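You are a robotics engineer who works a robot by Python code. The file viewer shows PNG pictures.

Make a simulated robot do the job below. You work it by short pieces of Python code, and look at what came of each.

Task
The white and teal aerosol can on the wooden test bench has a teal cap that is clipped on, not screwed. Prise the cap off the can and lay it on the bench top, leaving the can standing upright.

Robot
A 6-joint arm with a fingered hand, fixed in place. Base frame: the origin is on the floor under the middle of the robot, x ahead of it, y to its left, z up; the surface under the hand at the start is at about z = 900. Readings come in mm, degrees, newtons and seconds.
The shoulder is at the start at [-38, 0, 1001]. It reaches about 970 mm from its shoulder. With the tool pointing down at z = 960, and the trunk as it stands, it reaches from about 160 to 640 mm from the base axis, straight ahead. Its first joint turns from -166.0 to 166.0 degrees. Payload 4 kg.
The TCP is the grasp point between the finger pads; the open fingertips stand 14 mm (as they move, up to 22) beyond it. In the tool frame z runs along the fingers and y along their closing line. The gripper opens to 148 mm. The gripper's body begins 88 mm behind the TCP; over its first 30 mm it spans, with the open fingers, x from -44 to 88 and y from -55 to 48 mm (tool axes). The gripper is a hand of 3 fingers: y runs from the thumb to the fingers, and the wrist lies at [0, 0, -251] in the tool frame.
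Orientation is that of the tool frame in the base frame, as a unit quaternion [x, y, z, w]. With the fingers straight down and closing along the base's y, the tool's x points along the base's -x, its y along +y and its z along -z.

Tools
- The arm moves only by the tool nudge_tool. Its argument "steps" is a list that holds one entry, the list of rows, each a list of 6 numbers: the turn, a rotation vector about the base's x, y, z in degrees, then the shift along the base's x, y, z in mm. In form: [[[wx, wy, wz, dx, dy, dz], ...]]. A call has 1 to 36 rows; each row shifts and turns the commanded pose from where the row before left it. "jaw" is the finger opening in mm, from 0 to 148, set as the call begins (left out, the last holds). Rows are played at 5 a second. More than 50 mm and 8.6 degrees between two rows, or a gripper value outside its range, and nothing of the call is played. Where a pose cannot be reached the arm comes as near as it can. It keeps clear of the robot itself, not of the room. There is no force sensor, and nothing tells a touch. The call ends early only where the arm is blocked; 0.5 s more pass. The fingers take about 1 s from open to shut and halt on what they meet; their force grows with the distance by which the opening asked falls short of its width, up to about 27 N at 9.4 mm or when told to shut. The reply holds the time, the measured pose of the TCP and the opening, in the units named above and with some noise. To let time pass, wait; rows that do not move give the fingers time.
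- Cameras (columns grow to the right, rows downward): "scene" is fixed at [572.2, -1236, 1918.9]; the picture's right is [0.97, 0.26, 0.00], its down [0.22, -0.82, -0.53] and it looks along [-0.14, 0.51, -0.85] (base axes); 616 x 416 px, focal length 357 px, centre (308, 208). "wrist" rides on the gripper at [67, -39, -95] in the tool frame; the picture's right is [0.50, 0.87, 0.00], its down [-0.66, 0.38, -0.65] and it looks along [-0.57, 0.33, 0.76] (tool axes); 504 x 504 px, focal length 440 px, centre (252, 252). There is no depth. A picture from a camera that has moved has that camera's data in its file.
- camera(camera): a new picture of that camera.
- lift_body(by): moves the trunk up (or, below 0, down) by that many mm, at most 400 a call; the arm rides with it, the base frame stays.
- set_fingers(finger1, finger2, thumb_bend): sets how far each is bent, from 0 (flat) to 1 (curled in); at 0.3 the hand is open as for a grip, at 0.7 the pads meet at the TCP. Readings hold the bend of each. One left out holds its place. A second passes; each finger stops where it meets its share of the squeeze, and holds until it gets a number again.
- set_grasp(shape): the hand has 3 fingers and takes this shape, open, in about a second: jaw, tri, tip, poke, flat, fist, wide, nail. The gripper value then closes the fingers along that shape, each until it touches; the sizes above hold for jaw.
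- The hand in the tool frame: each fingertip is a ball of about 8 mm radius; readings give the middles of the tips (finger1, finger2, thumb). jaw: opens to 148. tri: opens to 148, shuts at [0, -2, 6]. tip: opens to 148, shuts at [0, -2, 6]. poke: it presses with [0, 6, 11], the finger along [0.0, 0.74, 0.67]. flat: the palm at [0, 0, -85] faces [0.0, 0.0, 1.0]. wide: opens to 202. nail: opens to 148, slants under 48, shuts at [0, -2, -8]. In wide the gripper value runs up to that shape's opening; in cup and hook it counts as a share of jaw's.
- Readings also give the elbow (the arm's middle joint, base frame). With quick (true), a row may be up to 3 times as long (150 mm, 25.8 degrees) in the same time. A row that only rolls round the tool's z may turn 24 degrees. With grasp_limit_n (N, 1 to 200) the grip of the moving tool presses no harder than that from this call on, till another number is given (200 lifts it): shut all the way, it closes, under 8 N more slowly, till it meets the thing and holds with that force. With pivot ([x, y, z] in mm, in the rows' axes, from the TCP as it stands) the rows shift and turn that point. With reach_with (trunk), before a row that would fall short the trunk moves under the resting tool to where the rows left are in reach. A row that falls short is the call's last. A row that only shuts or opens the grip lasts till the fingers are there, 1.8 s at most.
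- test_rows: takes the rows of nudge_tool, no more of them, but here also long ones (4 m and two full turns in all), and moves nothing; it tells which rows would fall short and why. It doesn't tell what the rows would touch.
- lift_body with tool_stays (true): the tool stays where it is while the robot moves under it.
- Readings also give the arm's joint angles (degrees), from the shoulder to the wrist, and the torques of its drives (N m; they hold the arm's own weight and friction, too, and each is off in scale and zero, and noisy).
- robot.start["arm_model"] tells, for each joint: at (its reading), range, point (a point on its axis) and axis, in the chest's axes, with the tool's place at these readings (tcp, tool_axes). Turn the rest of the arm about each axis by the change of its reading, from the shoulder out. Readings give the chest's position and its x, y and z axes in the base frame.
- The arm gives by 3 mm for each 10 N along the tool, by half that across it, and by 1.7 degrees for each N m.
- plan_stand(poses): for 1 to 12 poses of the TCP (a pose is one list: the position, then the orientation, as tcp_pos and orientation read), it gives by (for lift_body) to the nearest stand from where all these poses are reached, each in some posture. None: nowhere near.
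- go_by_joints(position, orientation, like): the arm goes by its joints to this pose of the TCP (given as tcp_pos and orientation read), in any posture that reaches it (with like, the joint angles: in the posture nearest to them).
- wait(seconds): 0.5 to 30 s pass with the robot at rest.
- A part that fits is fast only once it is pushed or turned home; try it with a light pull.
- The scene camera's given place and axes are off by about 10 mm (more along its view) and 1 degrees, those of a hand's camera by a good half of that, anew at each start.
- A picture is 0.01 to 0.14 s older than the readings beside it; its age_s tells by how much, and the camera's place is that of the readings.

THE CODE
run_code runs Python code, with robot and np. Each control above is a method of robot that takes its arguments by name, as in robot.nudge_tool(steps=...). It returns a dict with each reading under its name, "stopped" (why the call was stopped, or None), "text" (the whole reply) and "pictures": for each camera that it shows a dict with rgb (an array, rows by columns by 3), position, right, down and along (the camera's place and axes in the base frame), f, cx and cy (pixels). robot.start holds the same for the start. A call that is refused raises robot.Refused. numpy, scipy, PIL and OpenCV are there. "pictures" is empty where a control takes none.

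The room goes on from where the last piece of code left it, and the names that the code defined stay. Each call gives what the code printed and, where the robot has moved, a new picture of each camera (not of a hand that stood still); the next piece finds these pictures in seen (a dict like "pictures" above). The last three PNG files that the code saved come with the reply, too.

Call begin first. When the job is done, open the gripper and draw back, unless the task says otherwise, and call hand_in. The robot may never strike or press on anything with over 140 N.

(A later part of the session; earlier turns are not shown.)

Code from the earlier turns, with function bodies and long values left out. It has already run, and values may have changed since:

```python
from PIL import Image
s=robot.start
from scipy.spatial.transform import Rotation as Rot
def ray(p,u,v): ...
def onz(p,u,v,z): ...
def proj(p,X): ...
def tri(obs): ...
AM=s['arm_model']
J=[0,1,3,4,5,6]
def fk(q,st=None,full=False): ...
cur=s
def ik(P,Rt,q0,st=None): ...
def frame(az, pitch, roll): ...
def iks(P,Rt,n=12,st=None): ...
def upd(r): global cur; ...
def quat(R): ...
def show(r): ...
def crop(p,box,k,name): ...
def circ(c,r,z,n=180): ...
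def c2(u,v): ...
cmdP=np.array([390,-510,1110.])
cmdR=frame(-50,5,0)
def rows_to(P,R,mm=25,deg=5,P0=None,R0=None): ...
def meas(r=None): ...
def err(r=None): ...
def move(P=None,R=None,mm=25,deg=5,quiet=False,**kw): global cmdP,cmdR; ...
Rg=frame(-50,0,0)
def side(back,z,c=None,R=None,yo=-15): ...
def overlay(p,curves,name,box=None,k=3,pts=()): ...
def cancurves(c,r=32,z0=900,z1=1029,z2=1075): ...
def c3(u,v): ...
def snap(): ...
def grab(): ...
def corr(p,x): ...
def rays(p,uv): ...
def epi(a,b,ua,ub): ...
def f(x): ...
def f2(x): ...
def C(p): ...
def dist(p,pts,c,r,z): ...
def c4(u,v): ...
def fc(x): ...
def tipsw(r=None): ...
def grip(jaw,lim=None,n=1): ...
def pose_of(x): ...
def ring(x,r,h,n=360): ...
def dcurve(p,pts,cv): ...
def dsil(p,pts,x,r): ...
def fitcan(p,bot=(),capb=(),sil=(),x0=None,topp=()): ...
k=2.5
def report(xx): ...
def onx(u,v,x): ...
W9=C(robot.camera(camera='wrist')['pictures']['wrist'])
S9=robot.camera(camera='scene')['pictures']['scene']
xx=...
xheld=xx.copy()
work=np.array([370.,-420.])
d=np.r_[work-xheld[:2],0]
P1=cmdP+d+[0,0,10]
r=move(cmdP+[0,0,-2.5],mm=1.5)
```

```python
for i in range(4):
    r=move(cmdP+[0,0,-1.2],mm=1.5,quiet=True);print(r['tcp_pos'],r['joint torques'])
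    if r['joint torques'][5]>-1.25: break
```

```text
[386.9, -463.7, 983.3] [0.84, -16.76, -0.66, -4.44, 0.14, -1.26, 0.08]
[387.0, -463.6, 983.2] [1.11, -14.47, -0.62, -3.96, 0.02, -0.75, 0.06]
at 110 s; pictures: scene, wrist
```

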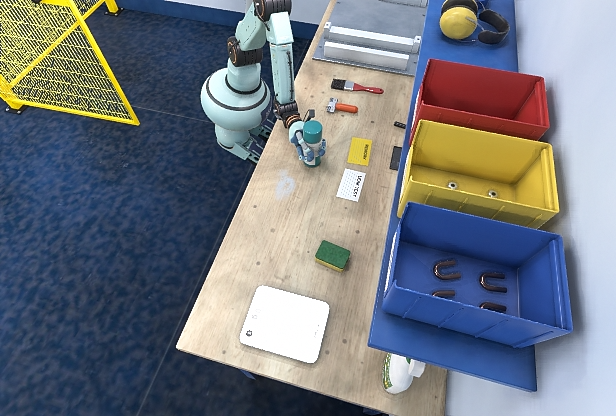

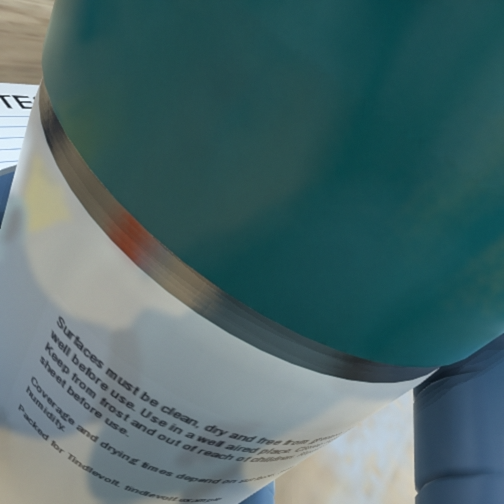

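```python
r=move(cmdP+[0,0,1],mm=1.5,quiet=True)
for j in (55,85,110,135): r=grip(j,None,3)
r=move(cmdP-cmdR[:,2]*45+[0,0,3],mm=7,quiet=True)
r=move(cmdP-cmdR[:,2]*45+[0,0,40],frame(-50,8,0),mm=10)
```

```text
t 110.7 stopped None tcp [386.9, -463.2, 983.0] q [0.641, -0.301, 0.639, 0.299] gap 81.8 bend [0.72, 0.72, 0.59]
  tips [[6.4, 9.1, -3.2], [-6.2, 8.6, -3.5], [0.7, -22.8, -0.1]] 
  joints [46.0, 24.1, 0.0, 129.3, 4.9, -70.6, 96.6] torq [0.8, -13.63, -0.17, -3.08, -0.15, -0.49, 0.0]
t 111.8 stopped None tcp [385.5, -461.2, 981.9] q [0.641, -0.3, 0.64, 0.299] gap 86.7 bend [0.46, 0.46, 0.47]
  tips [[44.5, 25.6, 5.8], [-44.9, 26.3, 5.2], [-0.2, -51.6, 6.5]] 
  joints [45.9, 24.2, 0.0, 129.4, 4.9, -70.7, 96.6] torq [1.02, -15.16, -0.51, -4.23, 0.05, -1.12, 0.05]
t 113.2 stopped None tcp [385.5, -461.2, 982.0] q [0.641, -0.3, 0.64, 0.299] gap 106.2 bend [0.4, 0.41, 0.42]
  tips [[54.0, 31.1, 6.1], [-54.7, 31.1, 6.0], [-0.2, -63.0, 5.9]] 
  joints [45.9, 24.2, 0.0, 129.4, 4.9, -70.7, 96.6] torq [1.39, -15.58, -0.31, -4.14, 0.09, -1.04, 0.08]
t 114.6 stopped None tcp [385.5, -461.2, 982.0] q [0.642, -0.3, 0.64, 0.298] gap 134.8 bend [0.34, 0.33, 0.34]
  tips [[65.3, 37.2, 6.1], [-65.4, 38.7, 5.8], [0.6, -76.1, 6.4]] 
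  joints [45.9, 24.2, 0.0, 129.4, 4.9, -70.7, 96.6] torq [1.03, -15.25, -0.42, -3.8, 0.04, -1.1, 0.06]
t 118.3 stopped None tcp [330.4, -394.8, 1024.7] q [0.684, -0.32, 0.595, 0.276] gap 134.8 bend [0.34, 0.33, 0.34]
  tips [[65.3, 37.2, 6.1], [-66.3, 37.8, 5.8], [0.6, -76.1, 6.4]] 
  joints [46.9, 4.1, 0.0, 143.8, 2.9, -57.2, 97.3] torq [-0.01, -10.79, -0.43, -4.19, 0.12, -1.02, 0.03]
  err [ 2.9 -2.2  0.6] [ 0.2 -0.1  0. ]
at 118 s; pictures: scene, wrist
```

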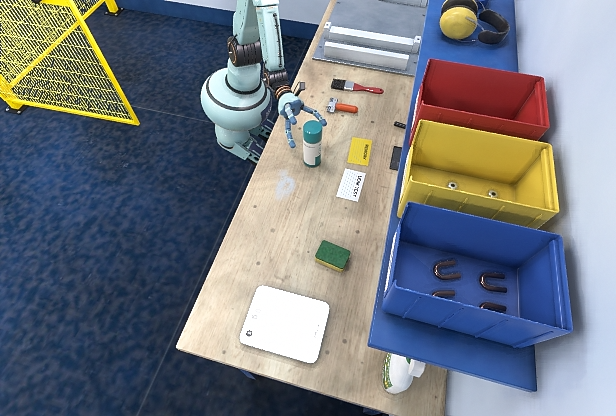

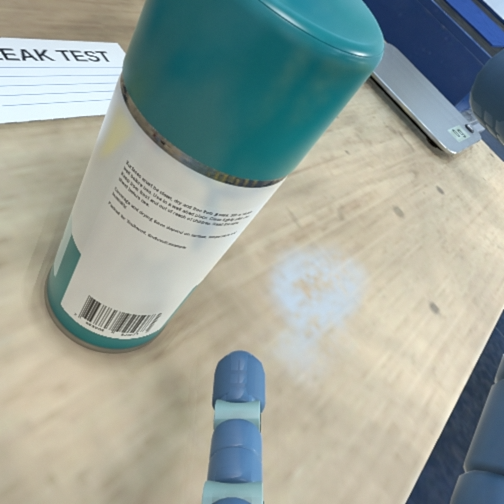

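```python
robot.wait(seconds=0.5)
Wa=C(robot.camera(camera='wrist')['pictures']['wrist'])
overlay(Wa,cancurves([371,-420],33),'a.png',(20,0,420,400),3)
r=move(cmdP+[0,0,175],frame(-50,15,0),mm=20)
Rd=frame(-50,90,0)
q,e=ik(np.r_[work,1165],Rd,[50,25,0,45,9,100,90]);print(q,e)
for a in np.linspace(0,1,9):
    qq=np.array(cur['joint angles'])*(1-a)+a*q;p,R=fk(qq);print(p,min((p+R@np.array(t))[2] for t in cur['fingertips']).round())
```

```text
t 121.0 stopped None tcp [330.4, -393.4, 1198.2] q [0.72, -0.336, 0.551, 0.256] gap 134.8 bend [0.34, 0.33, 0.34]
  tips [[65.3, 37.2, 6.1], [-66.3, 37.8, 5.8], [0.6, -76.1, 6.4]] 
  joints [53.3, -18.3, 0.0, 125.6, -28.7, -10.8, 126.4] torq [-0.2, -5.13, -0.61, -7.62, 0.17, -0.88, 0.02]
  err [ 2.9 -0.8 -0.9] [0.2 0.1 0. ]
[ 52.8  34.1   0.   27.4   9.7 111.3  91.3] 2.370456177926521e-13
[ 329.4 -393.  1199.8] 1134.0
[ 331.5 -444.  1207. ] 1145.0
[ 334.1 -479.3 1207.2] 1150.0
[ 339.  -499.2 1201.7] 1150.0
[ 346.8 -504.6 1192.7] 1149.0
[ 356.4 -497.  1182.6] 1148.0
[ 365.6 -478.5 1173.7] 1149.0
[ 371.3 -451.9 1167.6] 1153.0
[ 370. -420. 1165.] 1159.0
at 121 s; pictures: scene, wrist, a.png
```

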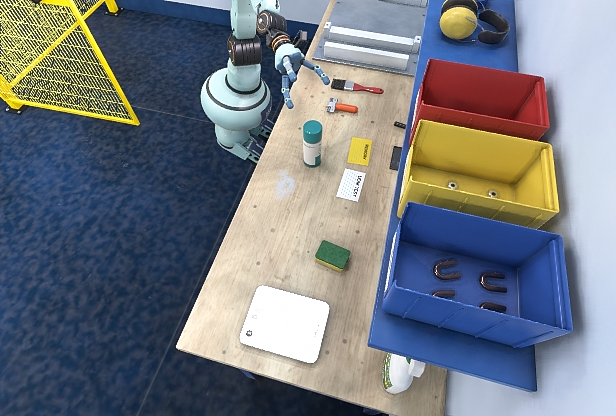

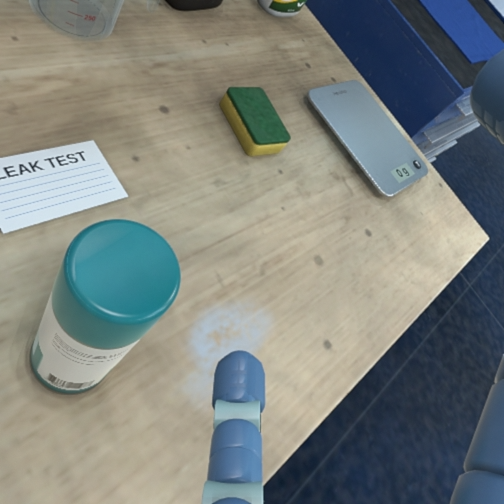

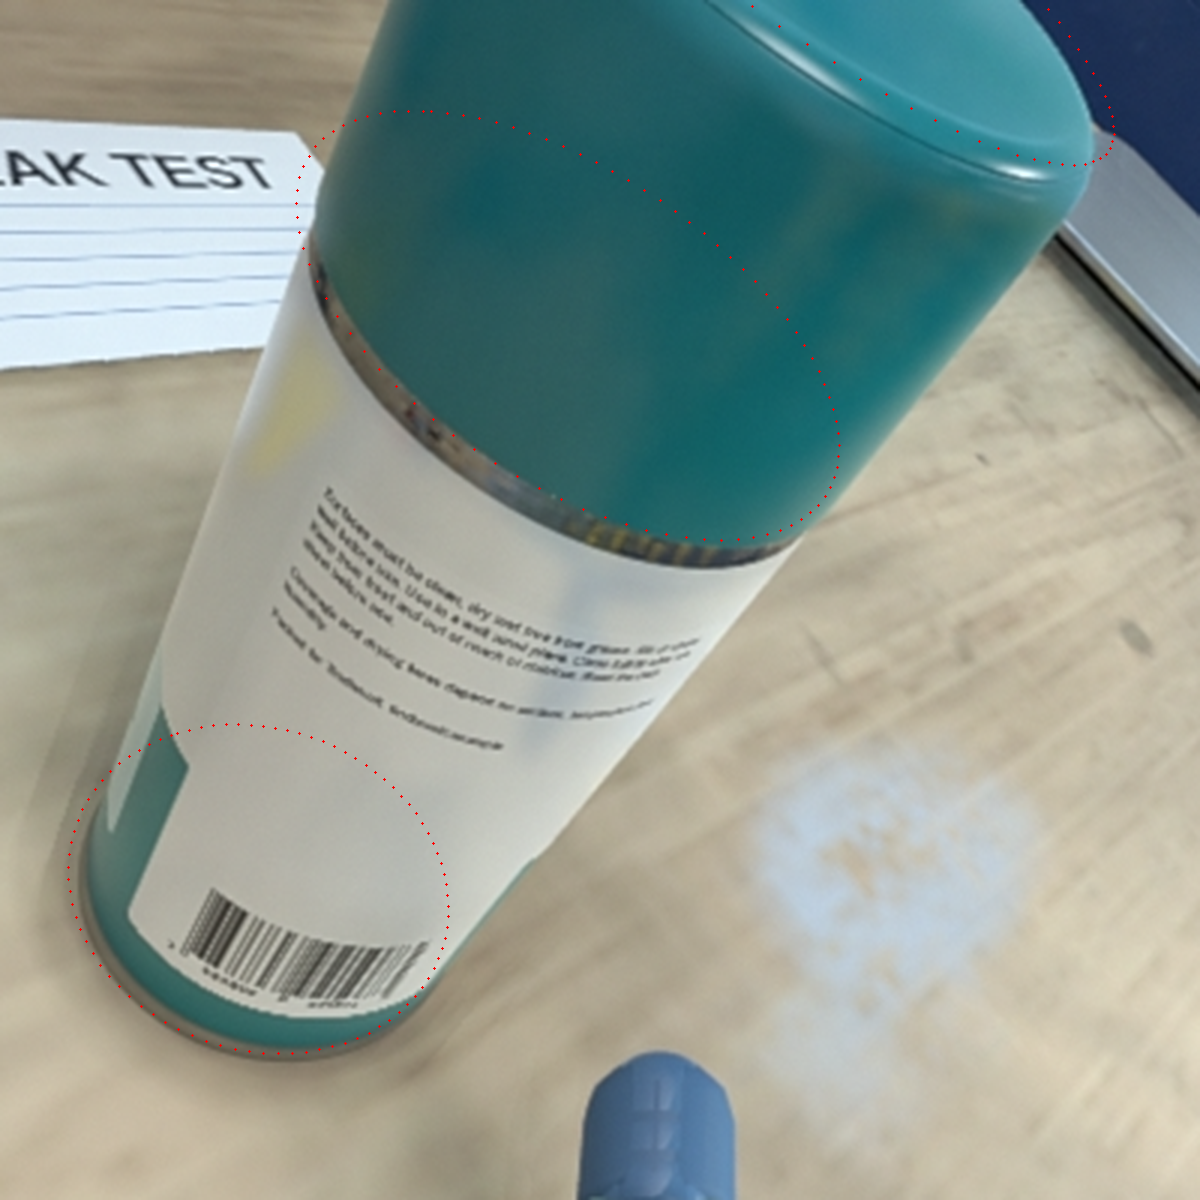

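```python
can=np.array([369.5,-420.5])
cmdP=np.r_[can,1160.];cmdR=Rd.copy()
r=upd(robot.go_by_joints(position=cmdP.tolist(),orientation=quat(Rd),like=q.tolist()));show(r);print(*err())
r=move(np.r_[can,1110],mm=10)
r=upd(robot.wait(seconds=0.5))
Wb=C(robot.camera(camera='wrist')['pictures']['wrist'])
overlay(Wb,cancurves(can,32.5)+[circ(can,30,1075)],'a.png',None,2.5,pts=tipsw())
```

```text
t 123.9 stopped None tcp [369.5, -420.3, 1161.2] q [0.907, -0.421, 0.0, 0.0] gap 134.9 bend [0.34, 0.33, 0.34]
  tips [[65.3, 37.2, 6.1], [-65.0, 37.6, 5.6], [0.6, -76.1, 6.4]] 
  joints [52.8, 33.0, 0.0, 30.4, 9.5, 109.5, 90.8] torq [1.79, -19.4, -0.33, -6.37, 0.03, -0.04, 0.05]
[0.  0.2 1.2] [0.  0.  0.2]
t 125.2 stopped None tcp [369.4, -419.5, 1109.9] q [0.907, -0.421, -0.001, 0.0] gap 134.9 bend [0.34, 0.33, 0.34]
  tips [[65.3, 37.2, 6.1], [-65.0, 37.6, 5.6], [0.6, -76.1, 6.4]] 
  joints [51.9, 27.5, 0.0, 49.0, 8.9, 96.5, 89.6] torq [2.12, -19.27, -0.15, -6.51, 0.01, -0.1, -0.02]
  err [-0.1  1.  -0.1] [0.  0.1 0.2]
at 126 s; pictures: scene, wrist, a.png
```

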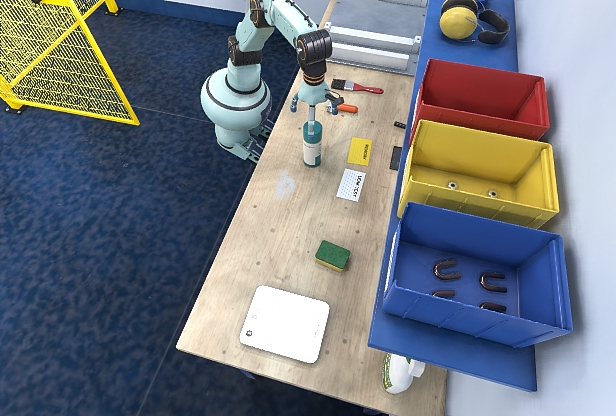

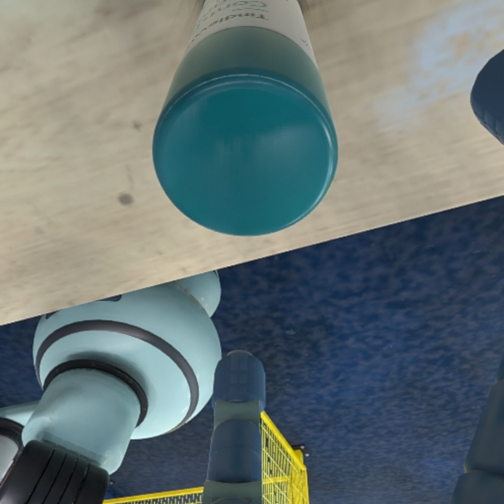

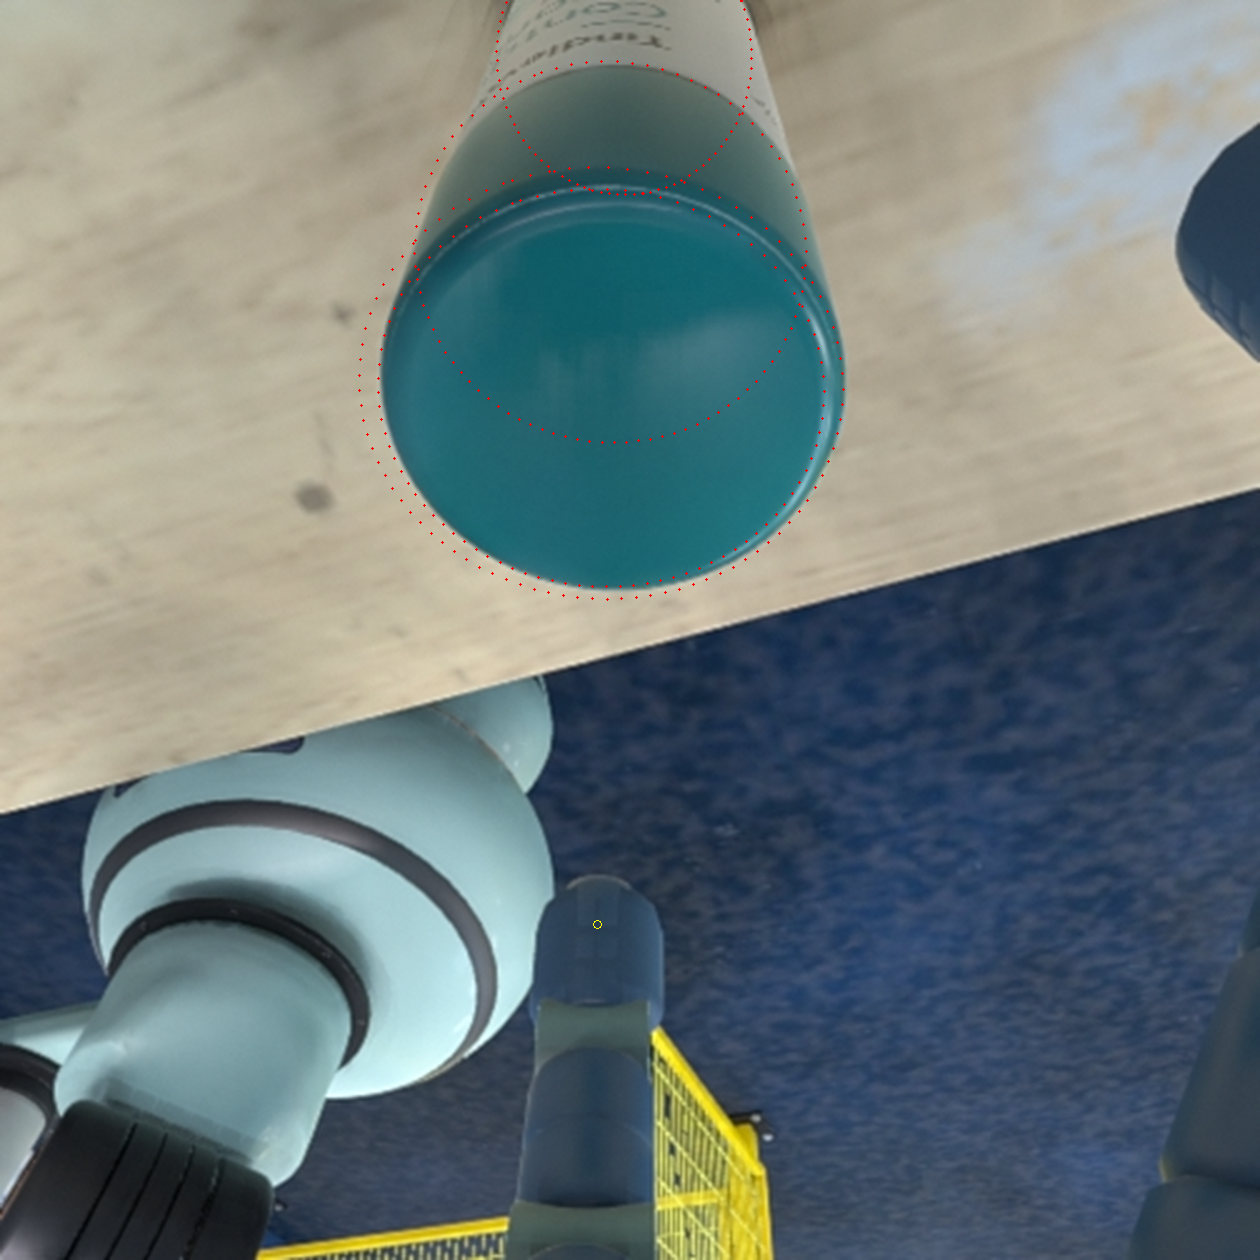

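```python
can=np.array([369.0,-421.8])
r=move(np.r_[can,1048],mm=8,jaw=100)
def tq(n=6):
    T=[]
    for i in range(n):
        r=upd(robot.wait(seconds=0.5));T.append(r['joint torques'])
    return np.mean(T,0)
T0=tq();print(T0.round(2).tolist())
r=grip(76,200,3)
r=grip(0,200,3)
T1=tq(4);print((T1-T0).round(2).tolist());show(cur)
```

```text
t 127.8 stopped None tcp [367.9, -421.8, 1048.4] q [0.907, -0.421, -0.001, 0.0] gap 98.8 bend [0.43, 0.43, 0.44]
  tips [[49.2, 29.0, 6.1], [-50.5, 28.9, 6.2], [0.4, -58.4, 6.3]] 
  joints [51.1, 26.1, 0.0, 61.6, 8.8, 85.4, 88.6] torq [2.06, -19.04, -0.3, -6.51, 0.01, -0.18, 0.0]
  err [-1.1  0.   0.4] [0.  0.1 0.2]
[1.8, -18.59, -0.38, -6.89, -0.03, -0.09, 0.03]
t 132.1 stopped None tcp [368.0, -421.9, 1048.4] q [0.907, -0.421, -0.001, 0.0] gap 76.8 bend [0.49, 0.49, 0.49]
  tips [[39.1, 22.9, 5.8], [-39.7, 22.9, 5.8], [0.2, -45.7, 6.3]] 
  joints [51.1, 26.0, 0.0, 61.6, 8.8, 85.4, 88.6] torq [2.12, -18.86, -0.57, -6.62, -0.02, -0.04, -0.01]
t 133.7 stopped None tcp [368.5, -422.3, 1047.0] q [0.907, -0.421, -0.001, 0.0] gap 60.4 bend [0.54, 0.55, 0.53]
  tips [[32.4, 18.5, 4.7], [-30.2, 17.9, 4.6], [0.1, -37.7, 4.9]] 
  joints [51.1, 26.0, 0.0, 61.7, 8.8, 85.2, 88.6] torq [2.17, -19.98, 0.02, -7.29, -0.16, -0.04, 0.07]
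[0.59, -1.04, -0.07, -0.52, -0.07, 0.03, -0.01]
t 135.8 stopped None tcp [368.5, -422.4, 1047.0] q [0.907, -0.421, -0.001, 0.0] gap 60.4 bend [0.54, 0.55, 0.53]
  tips [[32.4, 18.5, 4.7], [-30.2, 17.9, 4.6], [0.1, -37.7, 4.9]] 
  joints [51.1, 26.0, 0.0, 61.7, 8.8, 85.2, 88.6] torq [2.37, -19.67, -0.47, -7.43, -0.09, -0.07, 0.03]
at 136 s; pictures: scene, wrist
```

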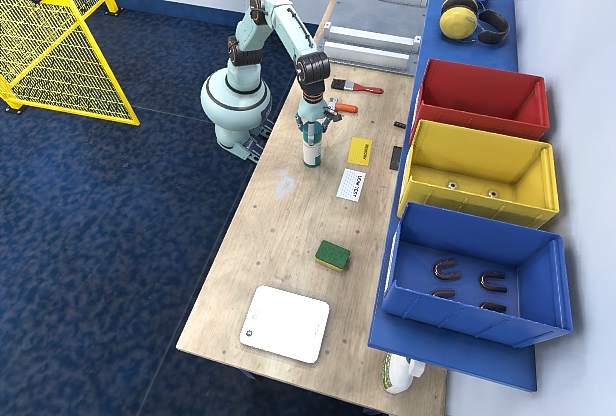

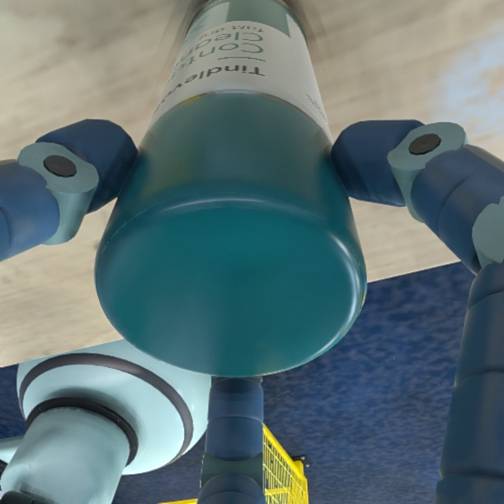

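```python
Wc=C(seen['wrist'])
r=move(cmdP+[0,0,8],mm=2)
T2=tq(4);print((T2-T0).round(2).tolist())
Wd=C(robot.camera(camera='wrist')['pictures']['wrist'])
def pair(a,b,box,k,name):
    w,h=int((box[2]-box[0])*k),int((box[3]-box[1])*k);M=Image.new('RGB',(2*w,h))
    for i,p in enumerate((a,b)):M.paste(Image.fromarray(p['rgb']).crop(box).resize((w,h),Image.LANCZOS),(i*w,0))
    M.save(name)
pair(Wc,Wd,(110,0,370,230),3,'a.png')
```

```text
t 136.9 stopped None tcp [369.1, -422.2, 1055.2] q [0.907, -0.421, -0.001, 0.0] gap 60.4 bend [0.54, 0.55, 0.53]
  tips [[32.4, 18.5, 4.7], [-30.2, 17.9, 4.6], [0.7, -37.5, 5.0]] 
  joints [51.2, 26.3, 0.0, 59.9, 8.8, 86.9, 88.7] torq [2.16, -20.25, -0.37, -8.1, -0.02, -0.08, 0.01]
  err [ 0.1 -0.4 -0.8] [0.  0.1 0.2]
[0.22, -1.97, -0.06, -1.01, 0.02, 0.01, 0.0]
at 139 s; pictures: scene, wrist, a.png
```

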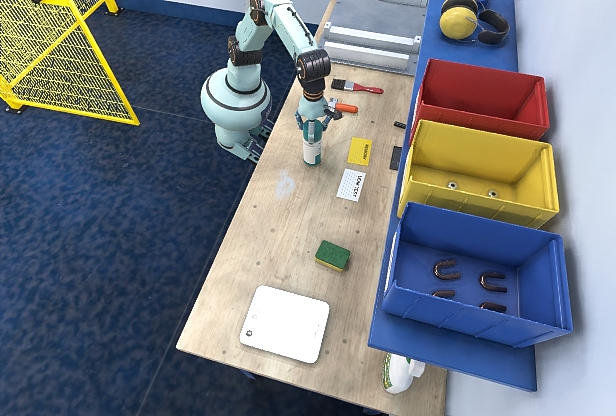

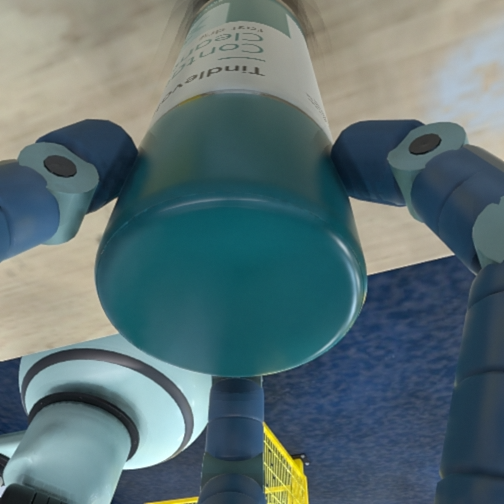

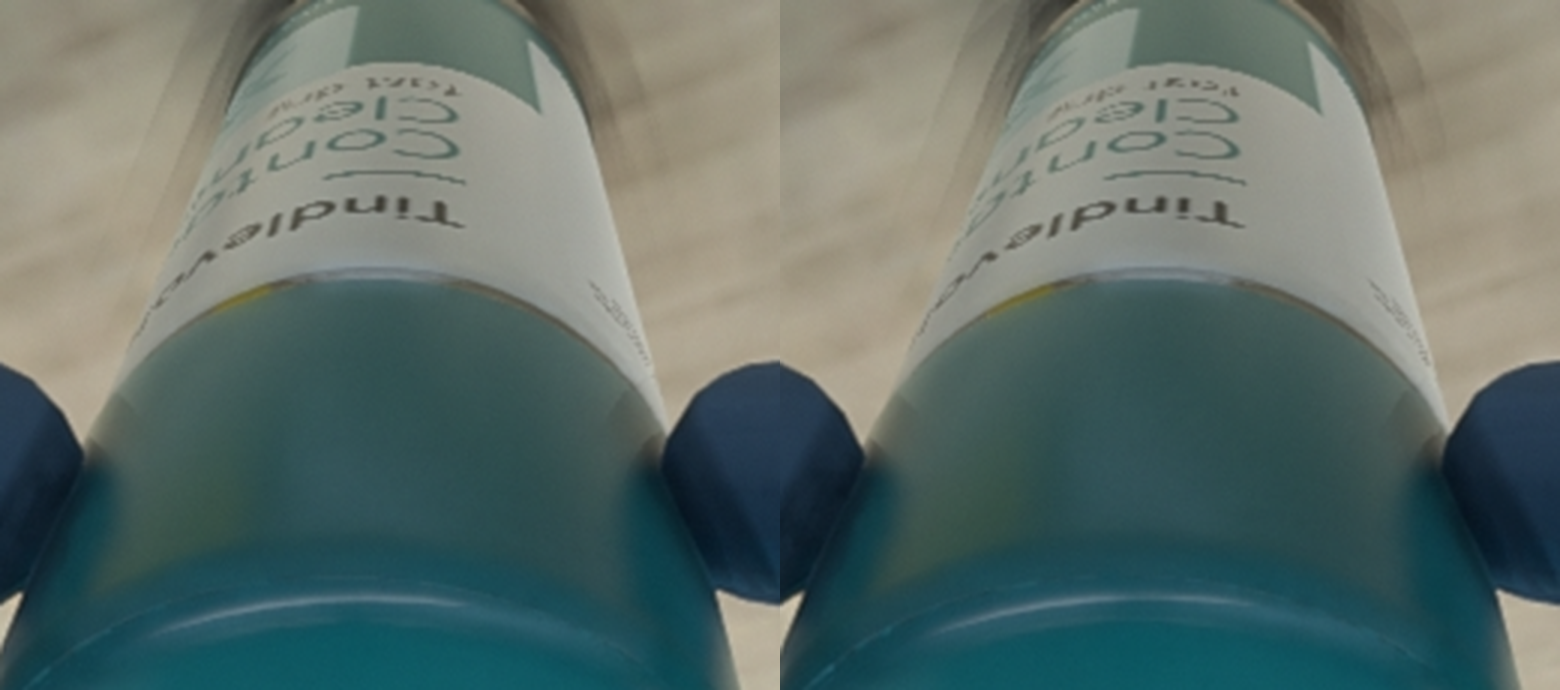

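```python
def axes_pts(q,st=None):
    st=st or cur
    R=np.eye(3);t=np.zeros(3);A=[];Pp=[]
    Cc=np.array(st['chest axes']).T;c=np.array(st['chest position'])
    for i in J:
        a=np.array(AM['axis'][i]);a=a/np.linalg.norm(a);p=np.array(AM['point'][i])
        Pp.append(Cc@(R@p+t)+c);A.append(Cc@R@a)
        Ri=Rot.from_rotvec(a*np.radians(q[i]-AM['at'][i])).as_matrix()
        t=R@(p-Ri@p)+t;R=R@Ri
    return np.array(A),np.array(Pp)
def grav_basis(q,st=None):
    # torques from unit weights at elbow, wrist, tcp
    A,Pp=axes_pts(q,st);tcp,_=fk(q,st);g=np.array([0,0,-1.]);B=np.zeros((6,3))
    for k,(X,n) in enumerate(((Pp[2],2),(Pp[4],4),(tcp,6))):
        for i in range(n): B[i,k]=-A[i]@np.cross((X-Pp[i])/1000,g)
    return B
D=[([53.5,9.8,0,118.2,-6,-40.6,103.3],[1.0,-13.05,0,-6.5,.13,-1.08,.02]),([51.4,39.6,0,94.3,-1,-51,99.5],[2.5,-21.5,0,-6.15,.1,-1.02,.1]),([50.8,51.4,0,69.6,-.2,-38.3,98.8],[2.65,-24.45,0,-6.8,.05,-1.09,.05]),([45.9,24.2,0,129.4,4.9,-70.7,96.6],[1.15,-15.3,0,-4.05,.06,-1.09,.06]),([53.3,-18.3,0,125.6,-28.7,-10.8,126.4],[-.2,-5.13,0,-7.62,.17,-.88,.02]),([51.1,26.1,0,61.6,8.8,85.4,88.6],T0.tolist()),(s['joint angles'],s['joint torques'])]
Am=np.vstack([np.c_[grav_basis(q),np.eye(6)] for q,t in D]);bm=np.concatenate([np.array(t)[J] for q,t in D])
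gp=np.linalg.lstsq(Am,bm,rcond=None)[0];print(gp.round(2).tolist());print((Am@gp-bm).reshape(-1,6).round(2).tolist())
def gmodel(q): return grav_basis(q)@gp[:3]+gp[3:]
qref=[51.1,26.1,0,61.6,8.8,85.4,88.6];bias=T0[J]-gmodel(qref)
def wrench(T,at=None,q=None):
    q=q or cur['joint angles'];A,Pp=axes_pts(q);at=meas()[0] if at is None else at
    M=np.array([np.r_[np.cross(A[i],(at-Pp[i])/1000),A[i]] for i in range(6)])
    return -np.linalg.solve(M,np.array(T)[J]-gmodel(q)-bias)   # wrench ON the tool
def wr(n=3,lab=''):
    w=wrench(tq(n));p,R=meas()
    print(lab,'F(tool xy, up)',[round(float(x),1) for x in (w[:3]@Rd[:,0],w[:3]@Rd[:,1],w[2])],'M',[round(float(x),2) for x in (w[3:]@Rd[:,0],w[3:]@Rd[:,1],w[5])],'err',*err(),'tips',np.round(cur['fingertips'],0).tolist())
    return w
wr(4,'hang')
r=move(np.r_[can,1048],mm=2,quiet=True);wr(3,'1048')
for z in (1046,1044):
    r=move(np.r_[can,z],mm=1,quiet=True);wr(3,z)
```

```text
[33.59, 16.02, 4.59, -0.97, 1.04, 0.12, -0.04, 0.01, 0.05]
[[0.03, -0.26, -0.05, 0.0, -0.02, 0.03], [-0.2, 0.37, 0.1, 0.01, -0.1, -0.05], [0.15, 0.15, -0.23, 0.02, -0.03, -0.0], [0.04, -0.19, 0.06, 0.02, -0.04, -0.01], [-0.19, 0.33, -0.1, -0.09, -0.0, 0.03], [-0.04, -0.16, -0.07, -0.01, 0.11, 0.02], [0.2, -0.24, 0.29, 0.04, 0.09, 0.01]]
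hang F(tool xy, up) [1.9, -0.1, -2.7] M [-0.03, -0.52, 0.01] err [ 0.1 -0.4 -1. ] [0.  0.1 0.2] tips [[32.0, 18.0, 5.0], [-31.0, 18.0, 6.0], [1.0, -38.0, 5.0]]
1048 F(tool xy, up) [1.4, -0.3, -3.1] M [-0.12, -0.36, -0.02] err [ 0.1 -0.3 -1.1] [0.  0.1 0.2] tips [[32.0, 18.0, 5.0], [-31.0, 18.0, 6.0], [1.0, -38.0, 5.0]]
1046 F(tool xy, up) [-1.6, -0.7, 1.9] M [-0.04, 0.13, -0.03] err [ 0.1 -0.1  1.4] [0.  0.1 0.2] tips [[33.0, 19.0, 5.0], [-31.0, 18.0, 6.0], [1.0, -38.0, 5.0]]
1044 F(tool xy, up) [-0.8, -1.8, 6.3] M [-0.04, -0.05, 0.02] err [-0.2  0.3  3. ] [0.  0.  0.2] tips [[31.0, 20.0, 5.0], [-31.0, 18.0, 6.0], [1.0, -38.0, 5.0]]
at 148 s; pictures: scene, wrist
```

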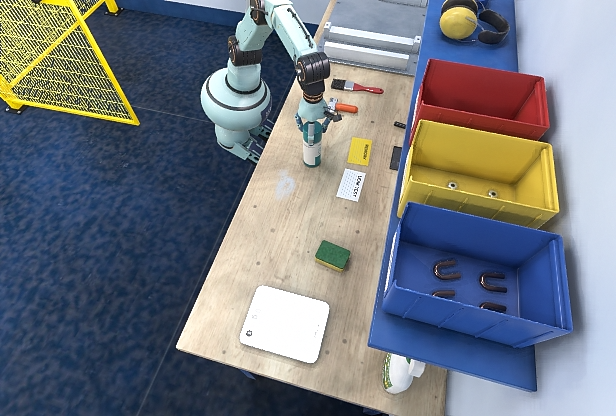

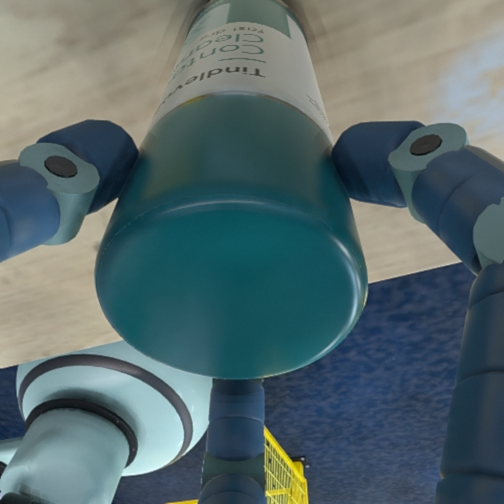

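```python
r=move(np.r_[can,1042.5],mm=1,quiet=True);wr(2,'press')
ax=Rd[:,0].copy();piv=np.r_[can,1042.5-6];Pbase=cmdP.copy()
frames=[C(robot.camera(camera='wrist')['pictures']['wrist'])]
def tilt(a,dz=0,dy=0):
    Rr=Rot.from_rotvec(ax*np.radians(a)).as_matrix()
    move(piv+Rr@(Pbase-piv)+[0,0,dz]+Rd[:,1]*dy,Rr@Rd,mm=1.5,deg=0.75,quiet=True);w=wr(2,a)
    frames.append(C(robot.camera(camera='wrist')['pictures']['wrist']));return w
def sheet(fs,name,box=(60,0,440,400),k=1.3,cols=3):
    w,h=int((box[2]-box[0])*k),int((box[3]-box[1])*k);M=Image.new('RGB',(cols*w,h*((len(fs)+cols-1)//cols)))
    for i,p in enumerate(fs):M.paste(Image.fromarray(p['rgb']).crop(box).resize((w,h),Image.LANCZOS),((i%cols)*w,(i//cols)*h))
    M.save(name)
for a in (1.5,3,4.5): tilt(a)
sheet(frames,'a.png',cols=2,k=1.6)
```

```text
press F(tool xy, up) [-1.2, -1.5, 8.3] M [-0.17, 0.45, -0.04] err [-0.4  0.1  4.2] [-0.2 -0.1  0.2] tips [[31.0, 20.0, 5.0], [-31.0, 18.0, 6.0], [1.0, -38.0, 5.0]]
1.5 F(tool xy, up) [0.4, -0.7, 9.3] M [-0.19, -0.27, -0.01] err [-0.5 -0.2  4.1] [-0.2  0.1  0.2] tips [[31.0, 20.0, 5.0], [-31.0, 18.0, 6.0], [1.0, -38.0, 5.0]]
3 F(tool xy, up) [-1.3, 0.1, 7.3] M [-0.23, 0.18, -0.02] err [-1.4 -0.1  3.2] [-0.5  0.5  0.3] tips [[31.0, 20.0, 5.0], [-31.0, 18.0, 6.0], [1.0, -38.0, 5.0]]
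4.5 F(tool xy, up) [-0.8, 0.1, 9.7] M [-0.63, 0.03, -0.05] err [-1.5  0.   2.9] [-0.5  0.7  0.2] tips [[32.0, 19.0, 3.0], [-31.0, 18.0, 6.0], [1.0, -38.0, 5.0]]
at 155 s; pictures: scene, wrist, a.png
```

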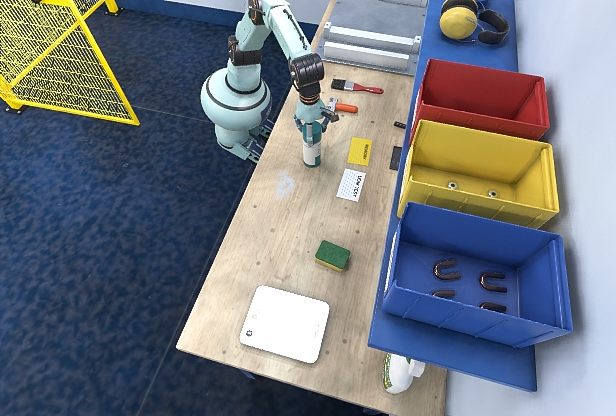

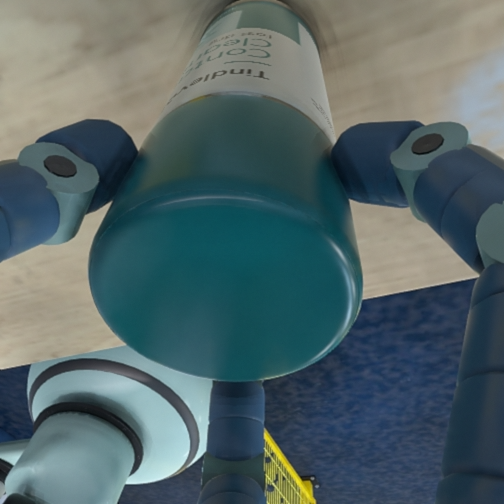

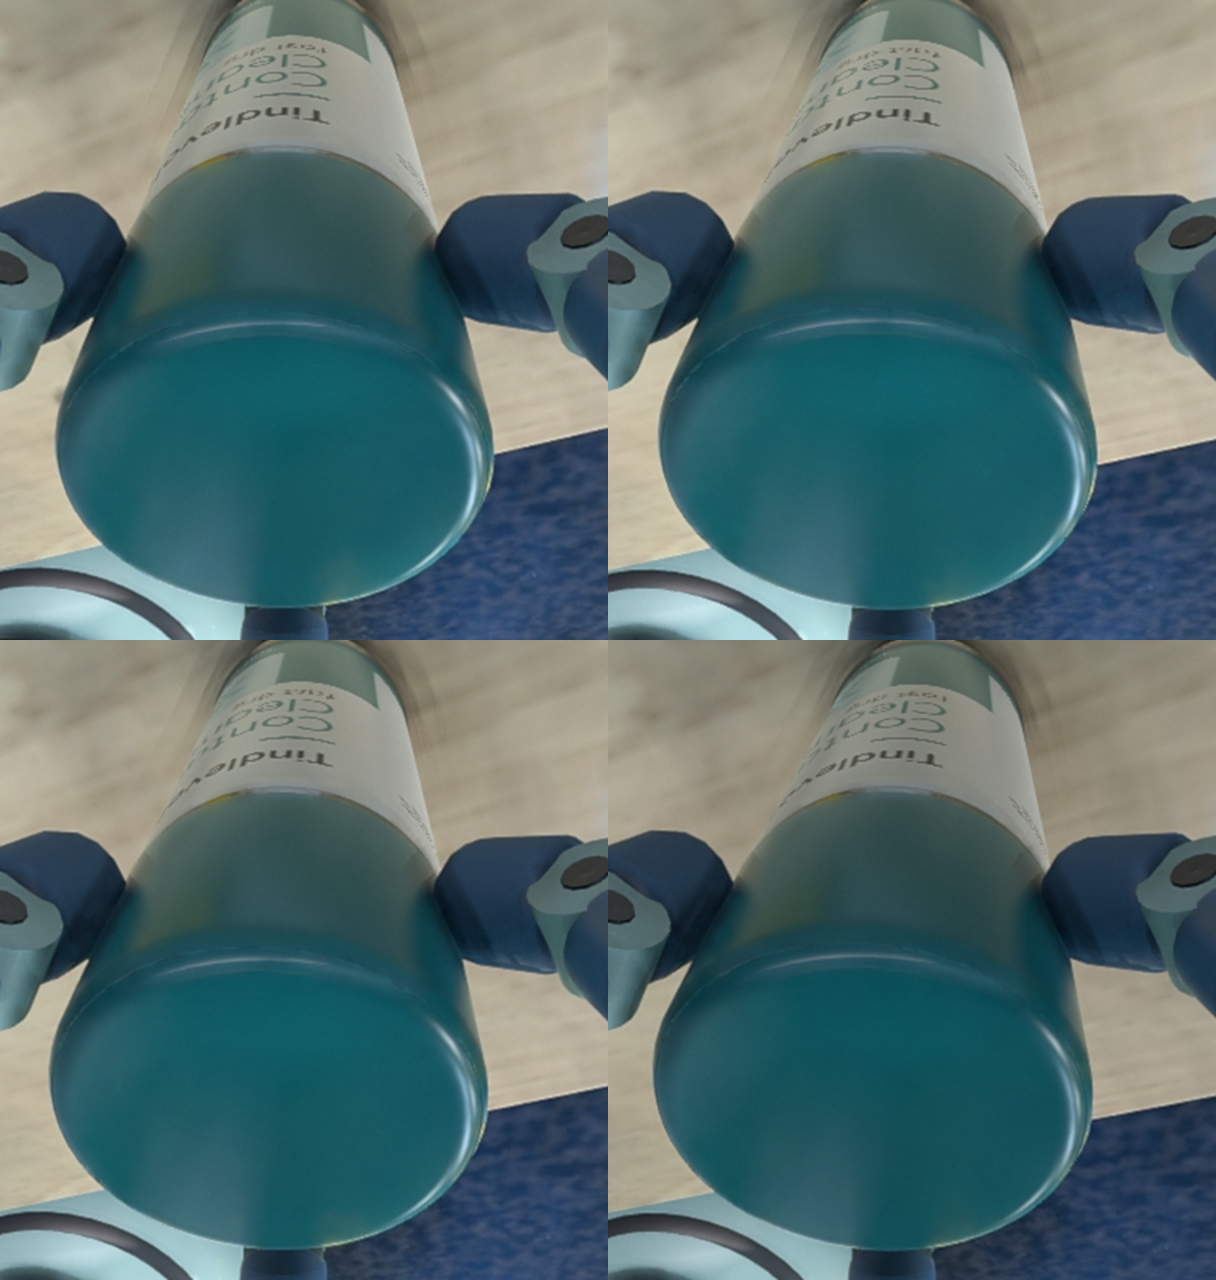

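```python
frames=frames[-1:]
for a in (6.5,8.5,10.5): tilt(a)
sheet(frames,'a.png',cols=2,k=1.6)
crop(robot.camera(camera='scene')['pictures']['scene'],(270,70,360,180),10,'b.png')
```

```text
6.5 F(tool xy, up) [-1.3, 2.0, 8.9] M [-0.63, 0.25, -0.07] err [-2.  -0.8  4.1] [-0.9  1.2  0.1] tips [[32.0, 19.0, 3.0], [-31.0, 18.0, 6.0], [-0.0, -38.0, 4.0]]
8.5 F(tool xy, up) [-1.6, 3.1, 8.1] M [-0.99, 0.42, -0.05] err [-3.  -1.1  4. ] [-1.2  1.  -0. ] tips [[32.0, 19.0, 3.0], [-31.0, 19.0, 4.0], [0.0, -38.0, 6.0]]
10.5 F(tool xy, up) [-3.4, 3.7, 9.6] M [-0.9, 0.76, -0.11] err [-0.6 -1.7  5. ] [-1.2  1.3 -0.1] tips [[32.0, 19.0, 3.0], [-31.0, 18.0, 4.0], [0.0, -38.0, 6.0]]
at 161 s; pictures: scene, wrist, a.png, b.png
```

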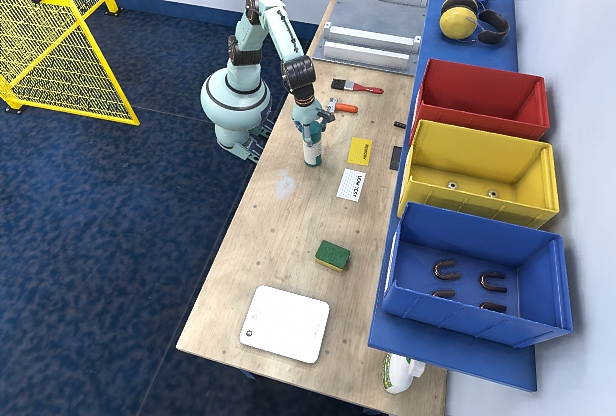

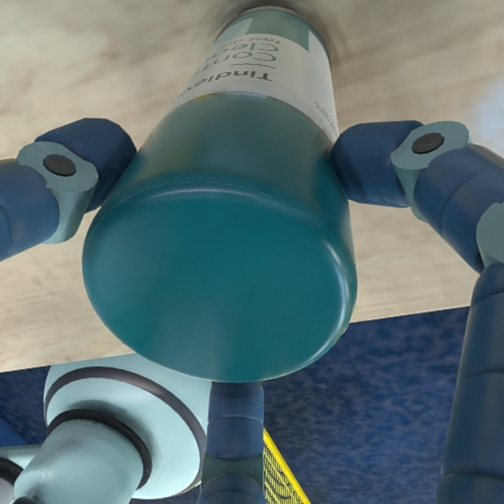

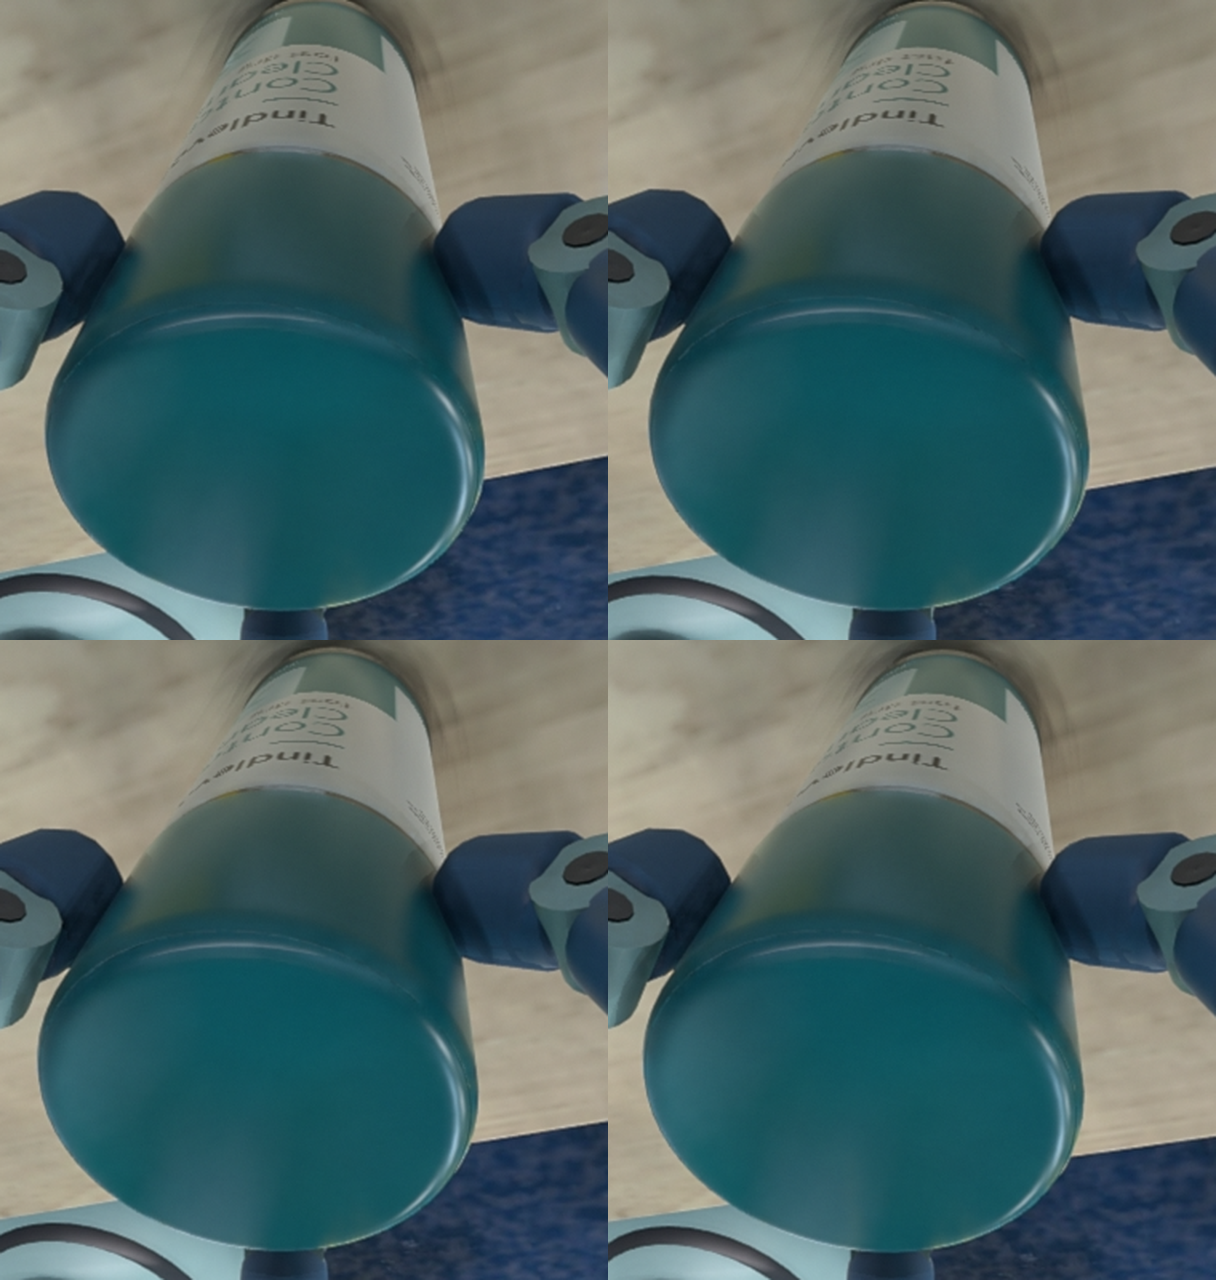

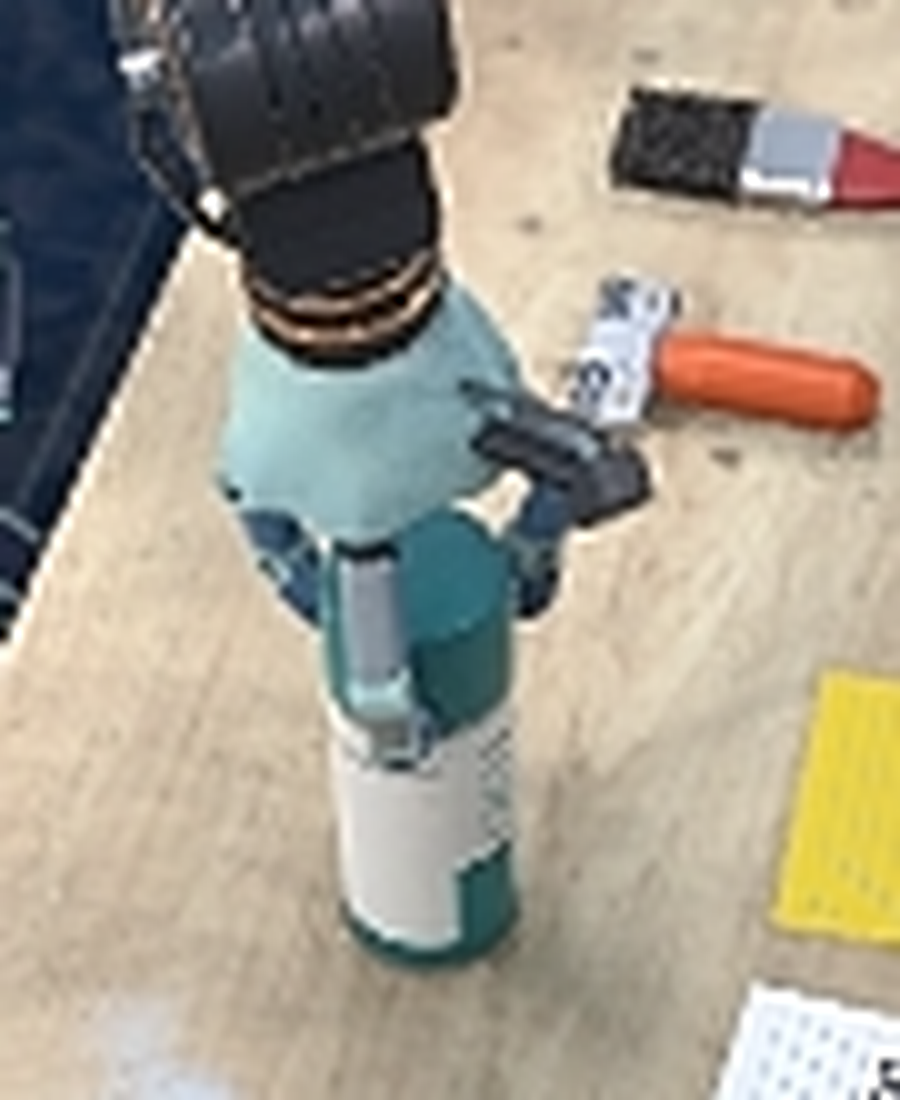

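```python
crop(frames[-1],(60,0,400,400),3.2,'a.png')
```

```text
at 161 s; pictures: a.png
```

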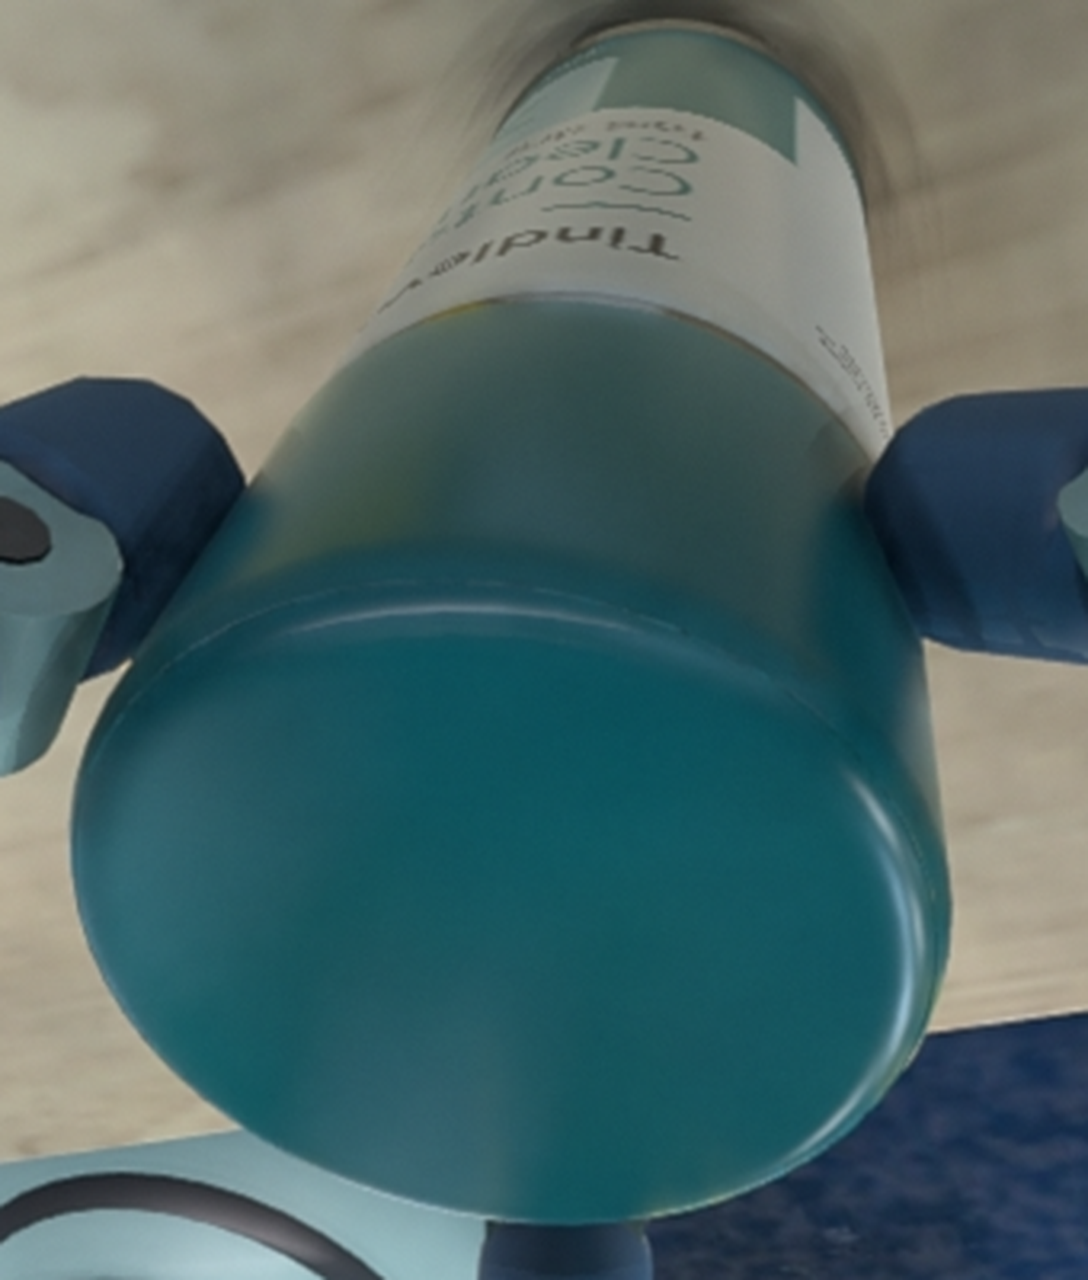

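```python
cv=lambda L:[(60+u/3.2,v/3.2) for u,v in L]
xx=fitcan(frames[-1],cv([(580,42),(620,24),(670,17),(720,24),(770,48),(820,92)]),cv([(340,370),(400,330),(480,305),(560,298),(660,312),(760,358),(840,420)]),cv([(400,275),(490,145),(875,300)]),np.r_[can,900,0,0],cv([(72,850),(110,985),(230,1125),(400,1200),(560,1223),(720,1195),(860,1115),(945,970)]))
report(xx)
```

```text
[ 373.2 -419.3  898.9    1.7   -2.5] [-0.   0.5  0.6  0.5 -0.2 -0.1  0.1  0.6 -0.1 -0.3 -0.2 -0.9  0.2 -0.9 -1.1 -0.4  0.3 -0.5  1.9  0.4  0.  -1.7 -1.6  2.3]
axis [-0.044, -0.03, 0.999] tool: base [ -0.4  15.2 147.9] axis [-0.004, -0.1, -0.995] lowest 897.1473082840695
  tip h 143.3 r 37.9 ang -79
  tip h 142.8 r 34.7 ang 159
  tip h 146.2 r 38.7 ang 39
at 161 s; pictures: none, as the robot has not moved
```

```python
frames=frames[-1:]
tilt(10.5,-2.5);tilt(12,-2.5);tilt(13.5,-3.5)
sheet(frames,'a.png',cols=2,k=1.6)
crop(robot.camera(camera='scene')['pictures']['scene'],(270,70,360,180),10,'b.png')
```

```text
10.5 F(tool xy, up) [-2.5, 3.1, 14.1] M [-0.9, 0.8, -0.16] err [-2.9 -0.2  7.4] [-1.4  1.1 -0.1] tips [[32.0, 19.0, 3.0], [-31.0, 18.0, 4.0], [0.0, -38.0, 6.0]]
12 F(tool xy, up) [-3.1, 3.7, 13.8] M [-1.08, 0.76, -0.09] err [-2.4 -1.5  7.7] [-1.8  1.4 -0.1] tips [[32.0, 19.0, 3.0], [-31.0, 18.0, 4.0], [0.0, -38.0, 6.0]]
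13.5 F(tool xy, up) [-3.6, 4.9, 13.2] M [-1.32, 0.96, -0.16] err [-2.7 -1.9  8.9] [-1.9  1.8  0. ] tips [[32.0, 19.0, 3.0], [-31.0, 18.0, 4.0], [-0.0, -38.0, 6.0]]
at 166 s; pictures: scene, wrist, a.png, b.png
```

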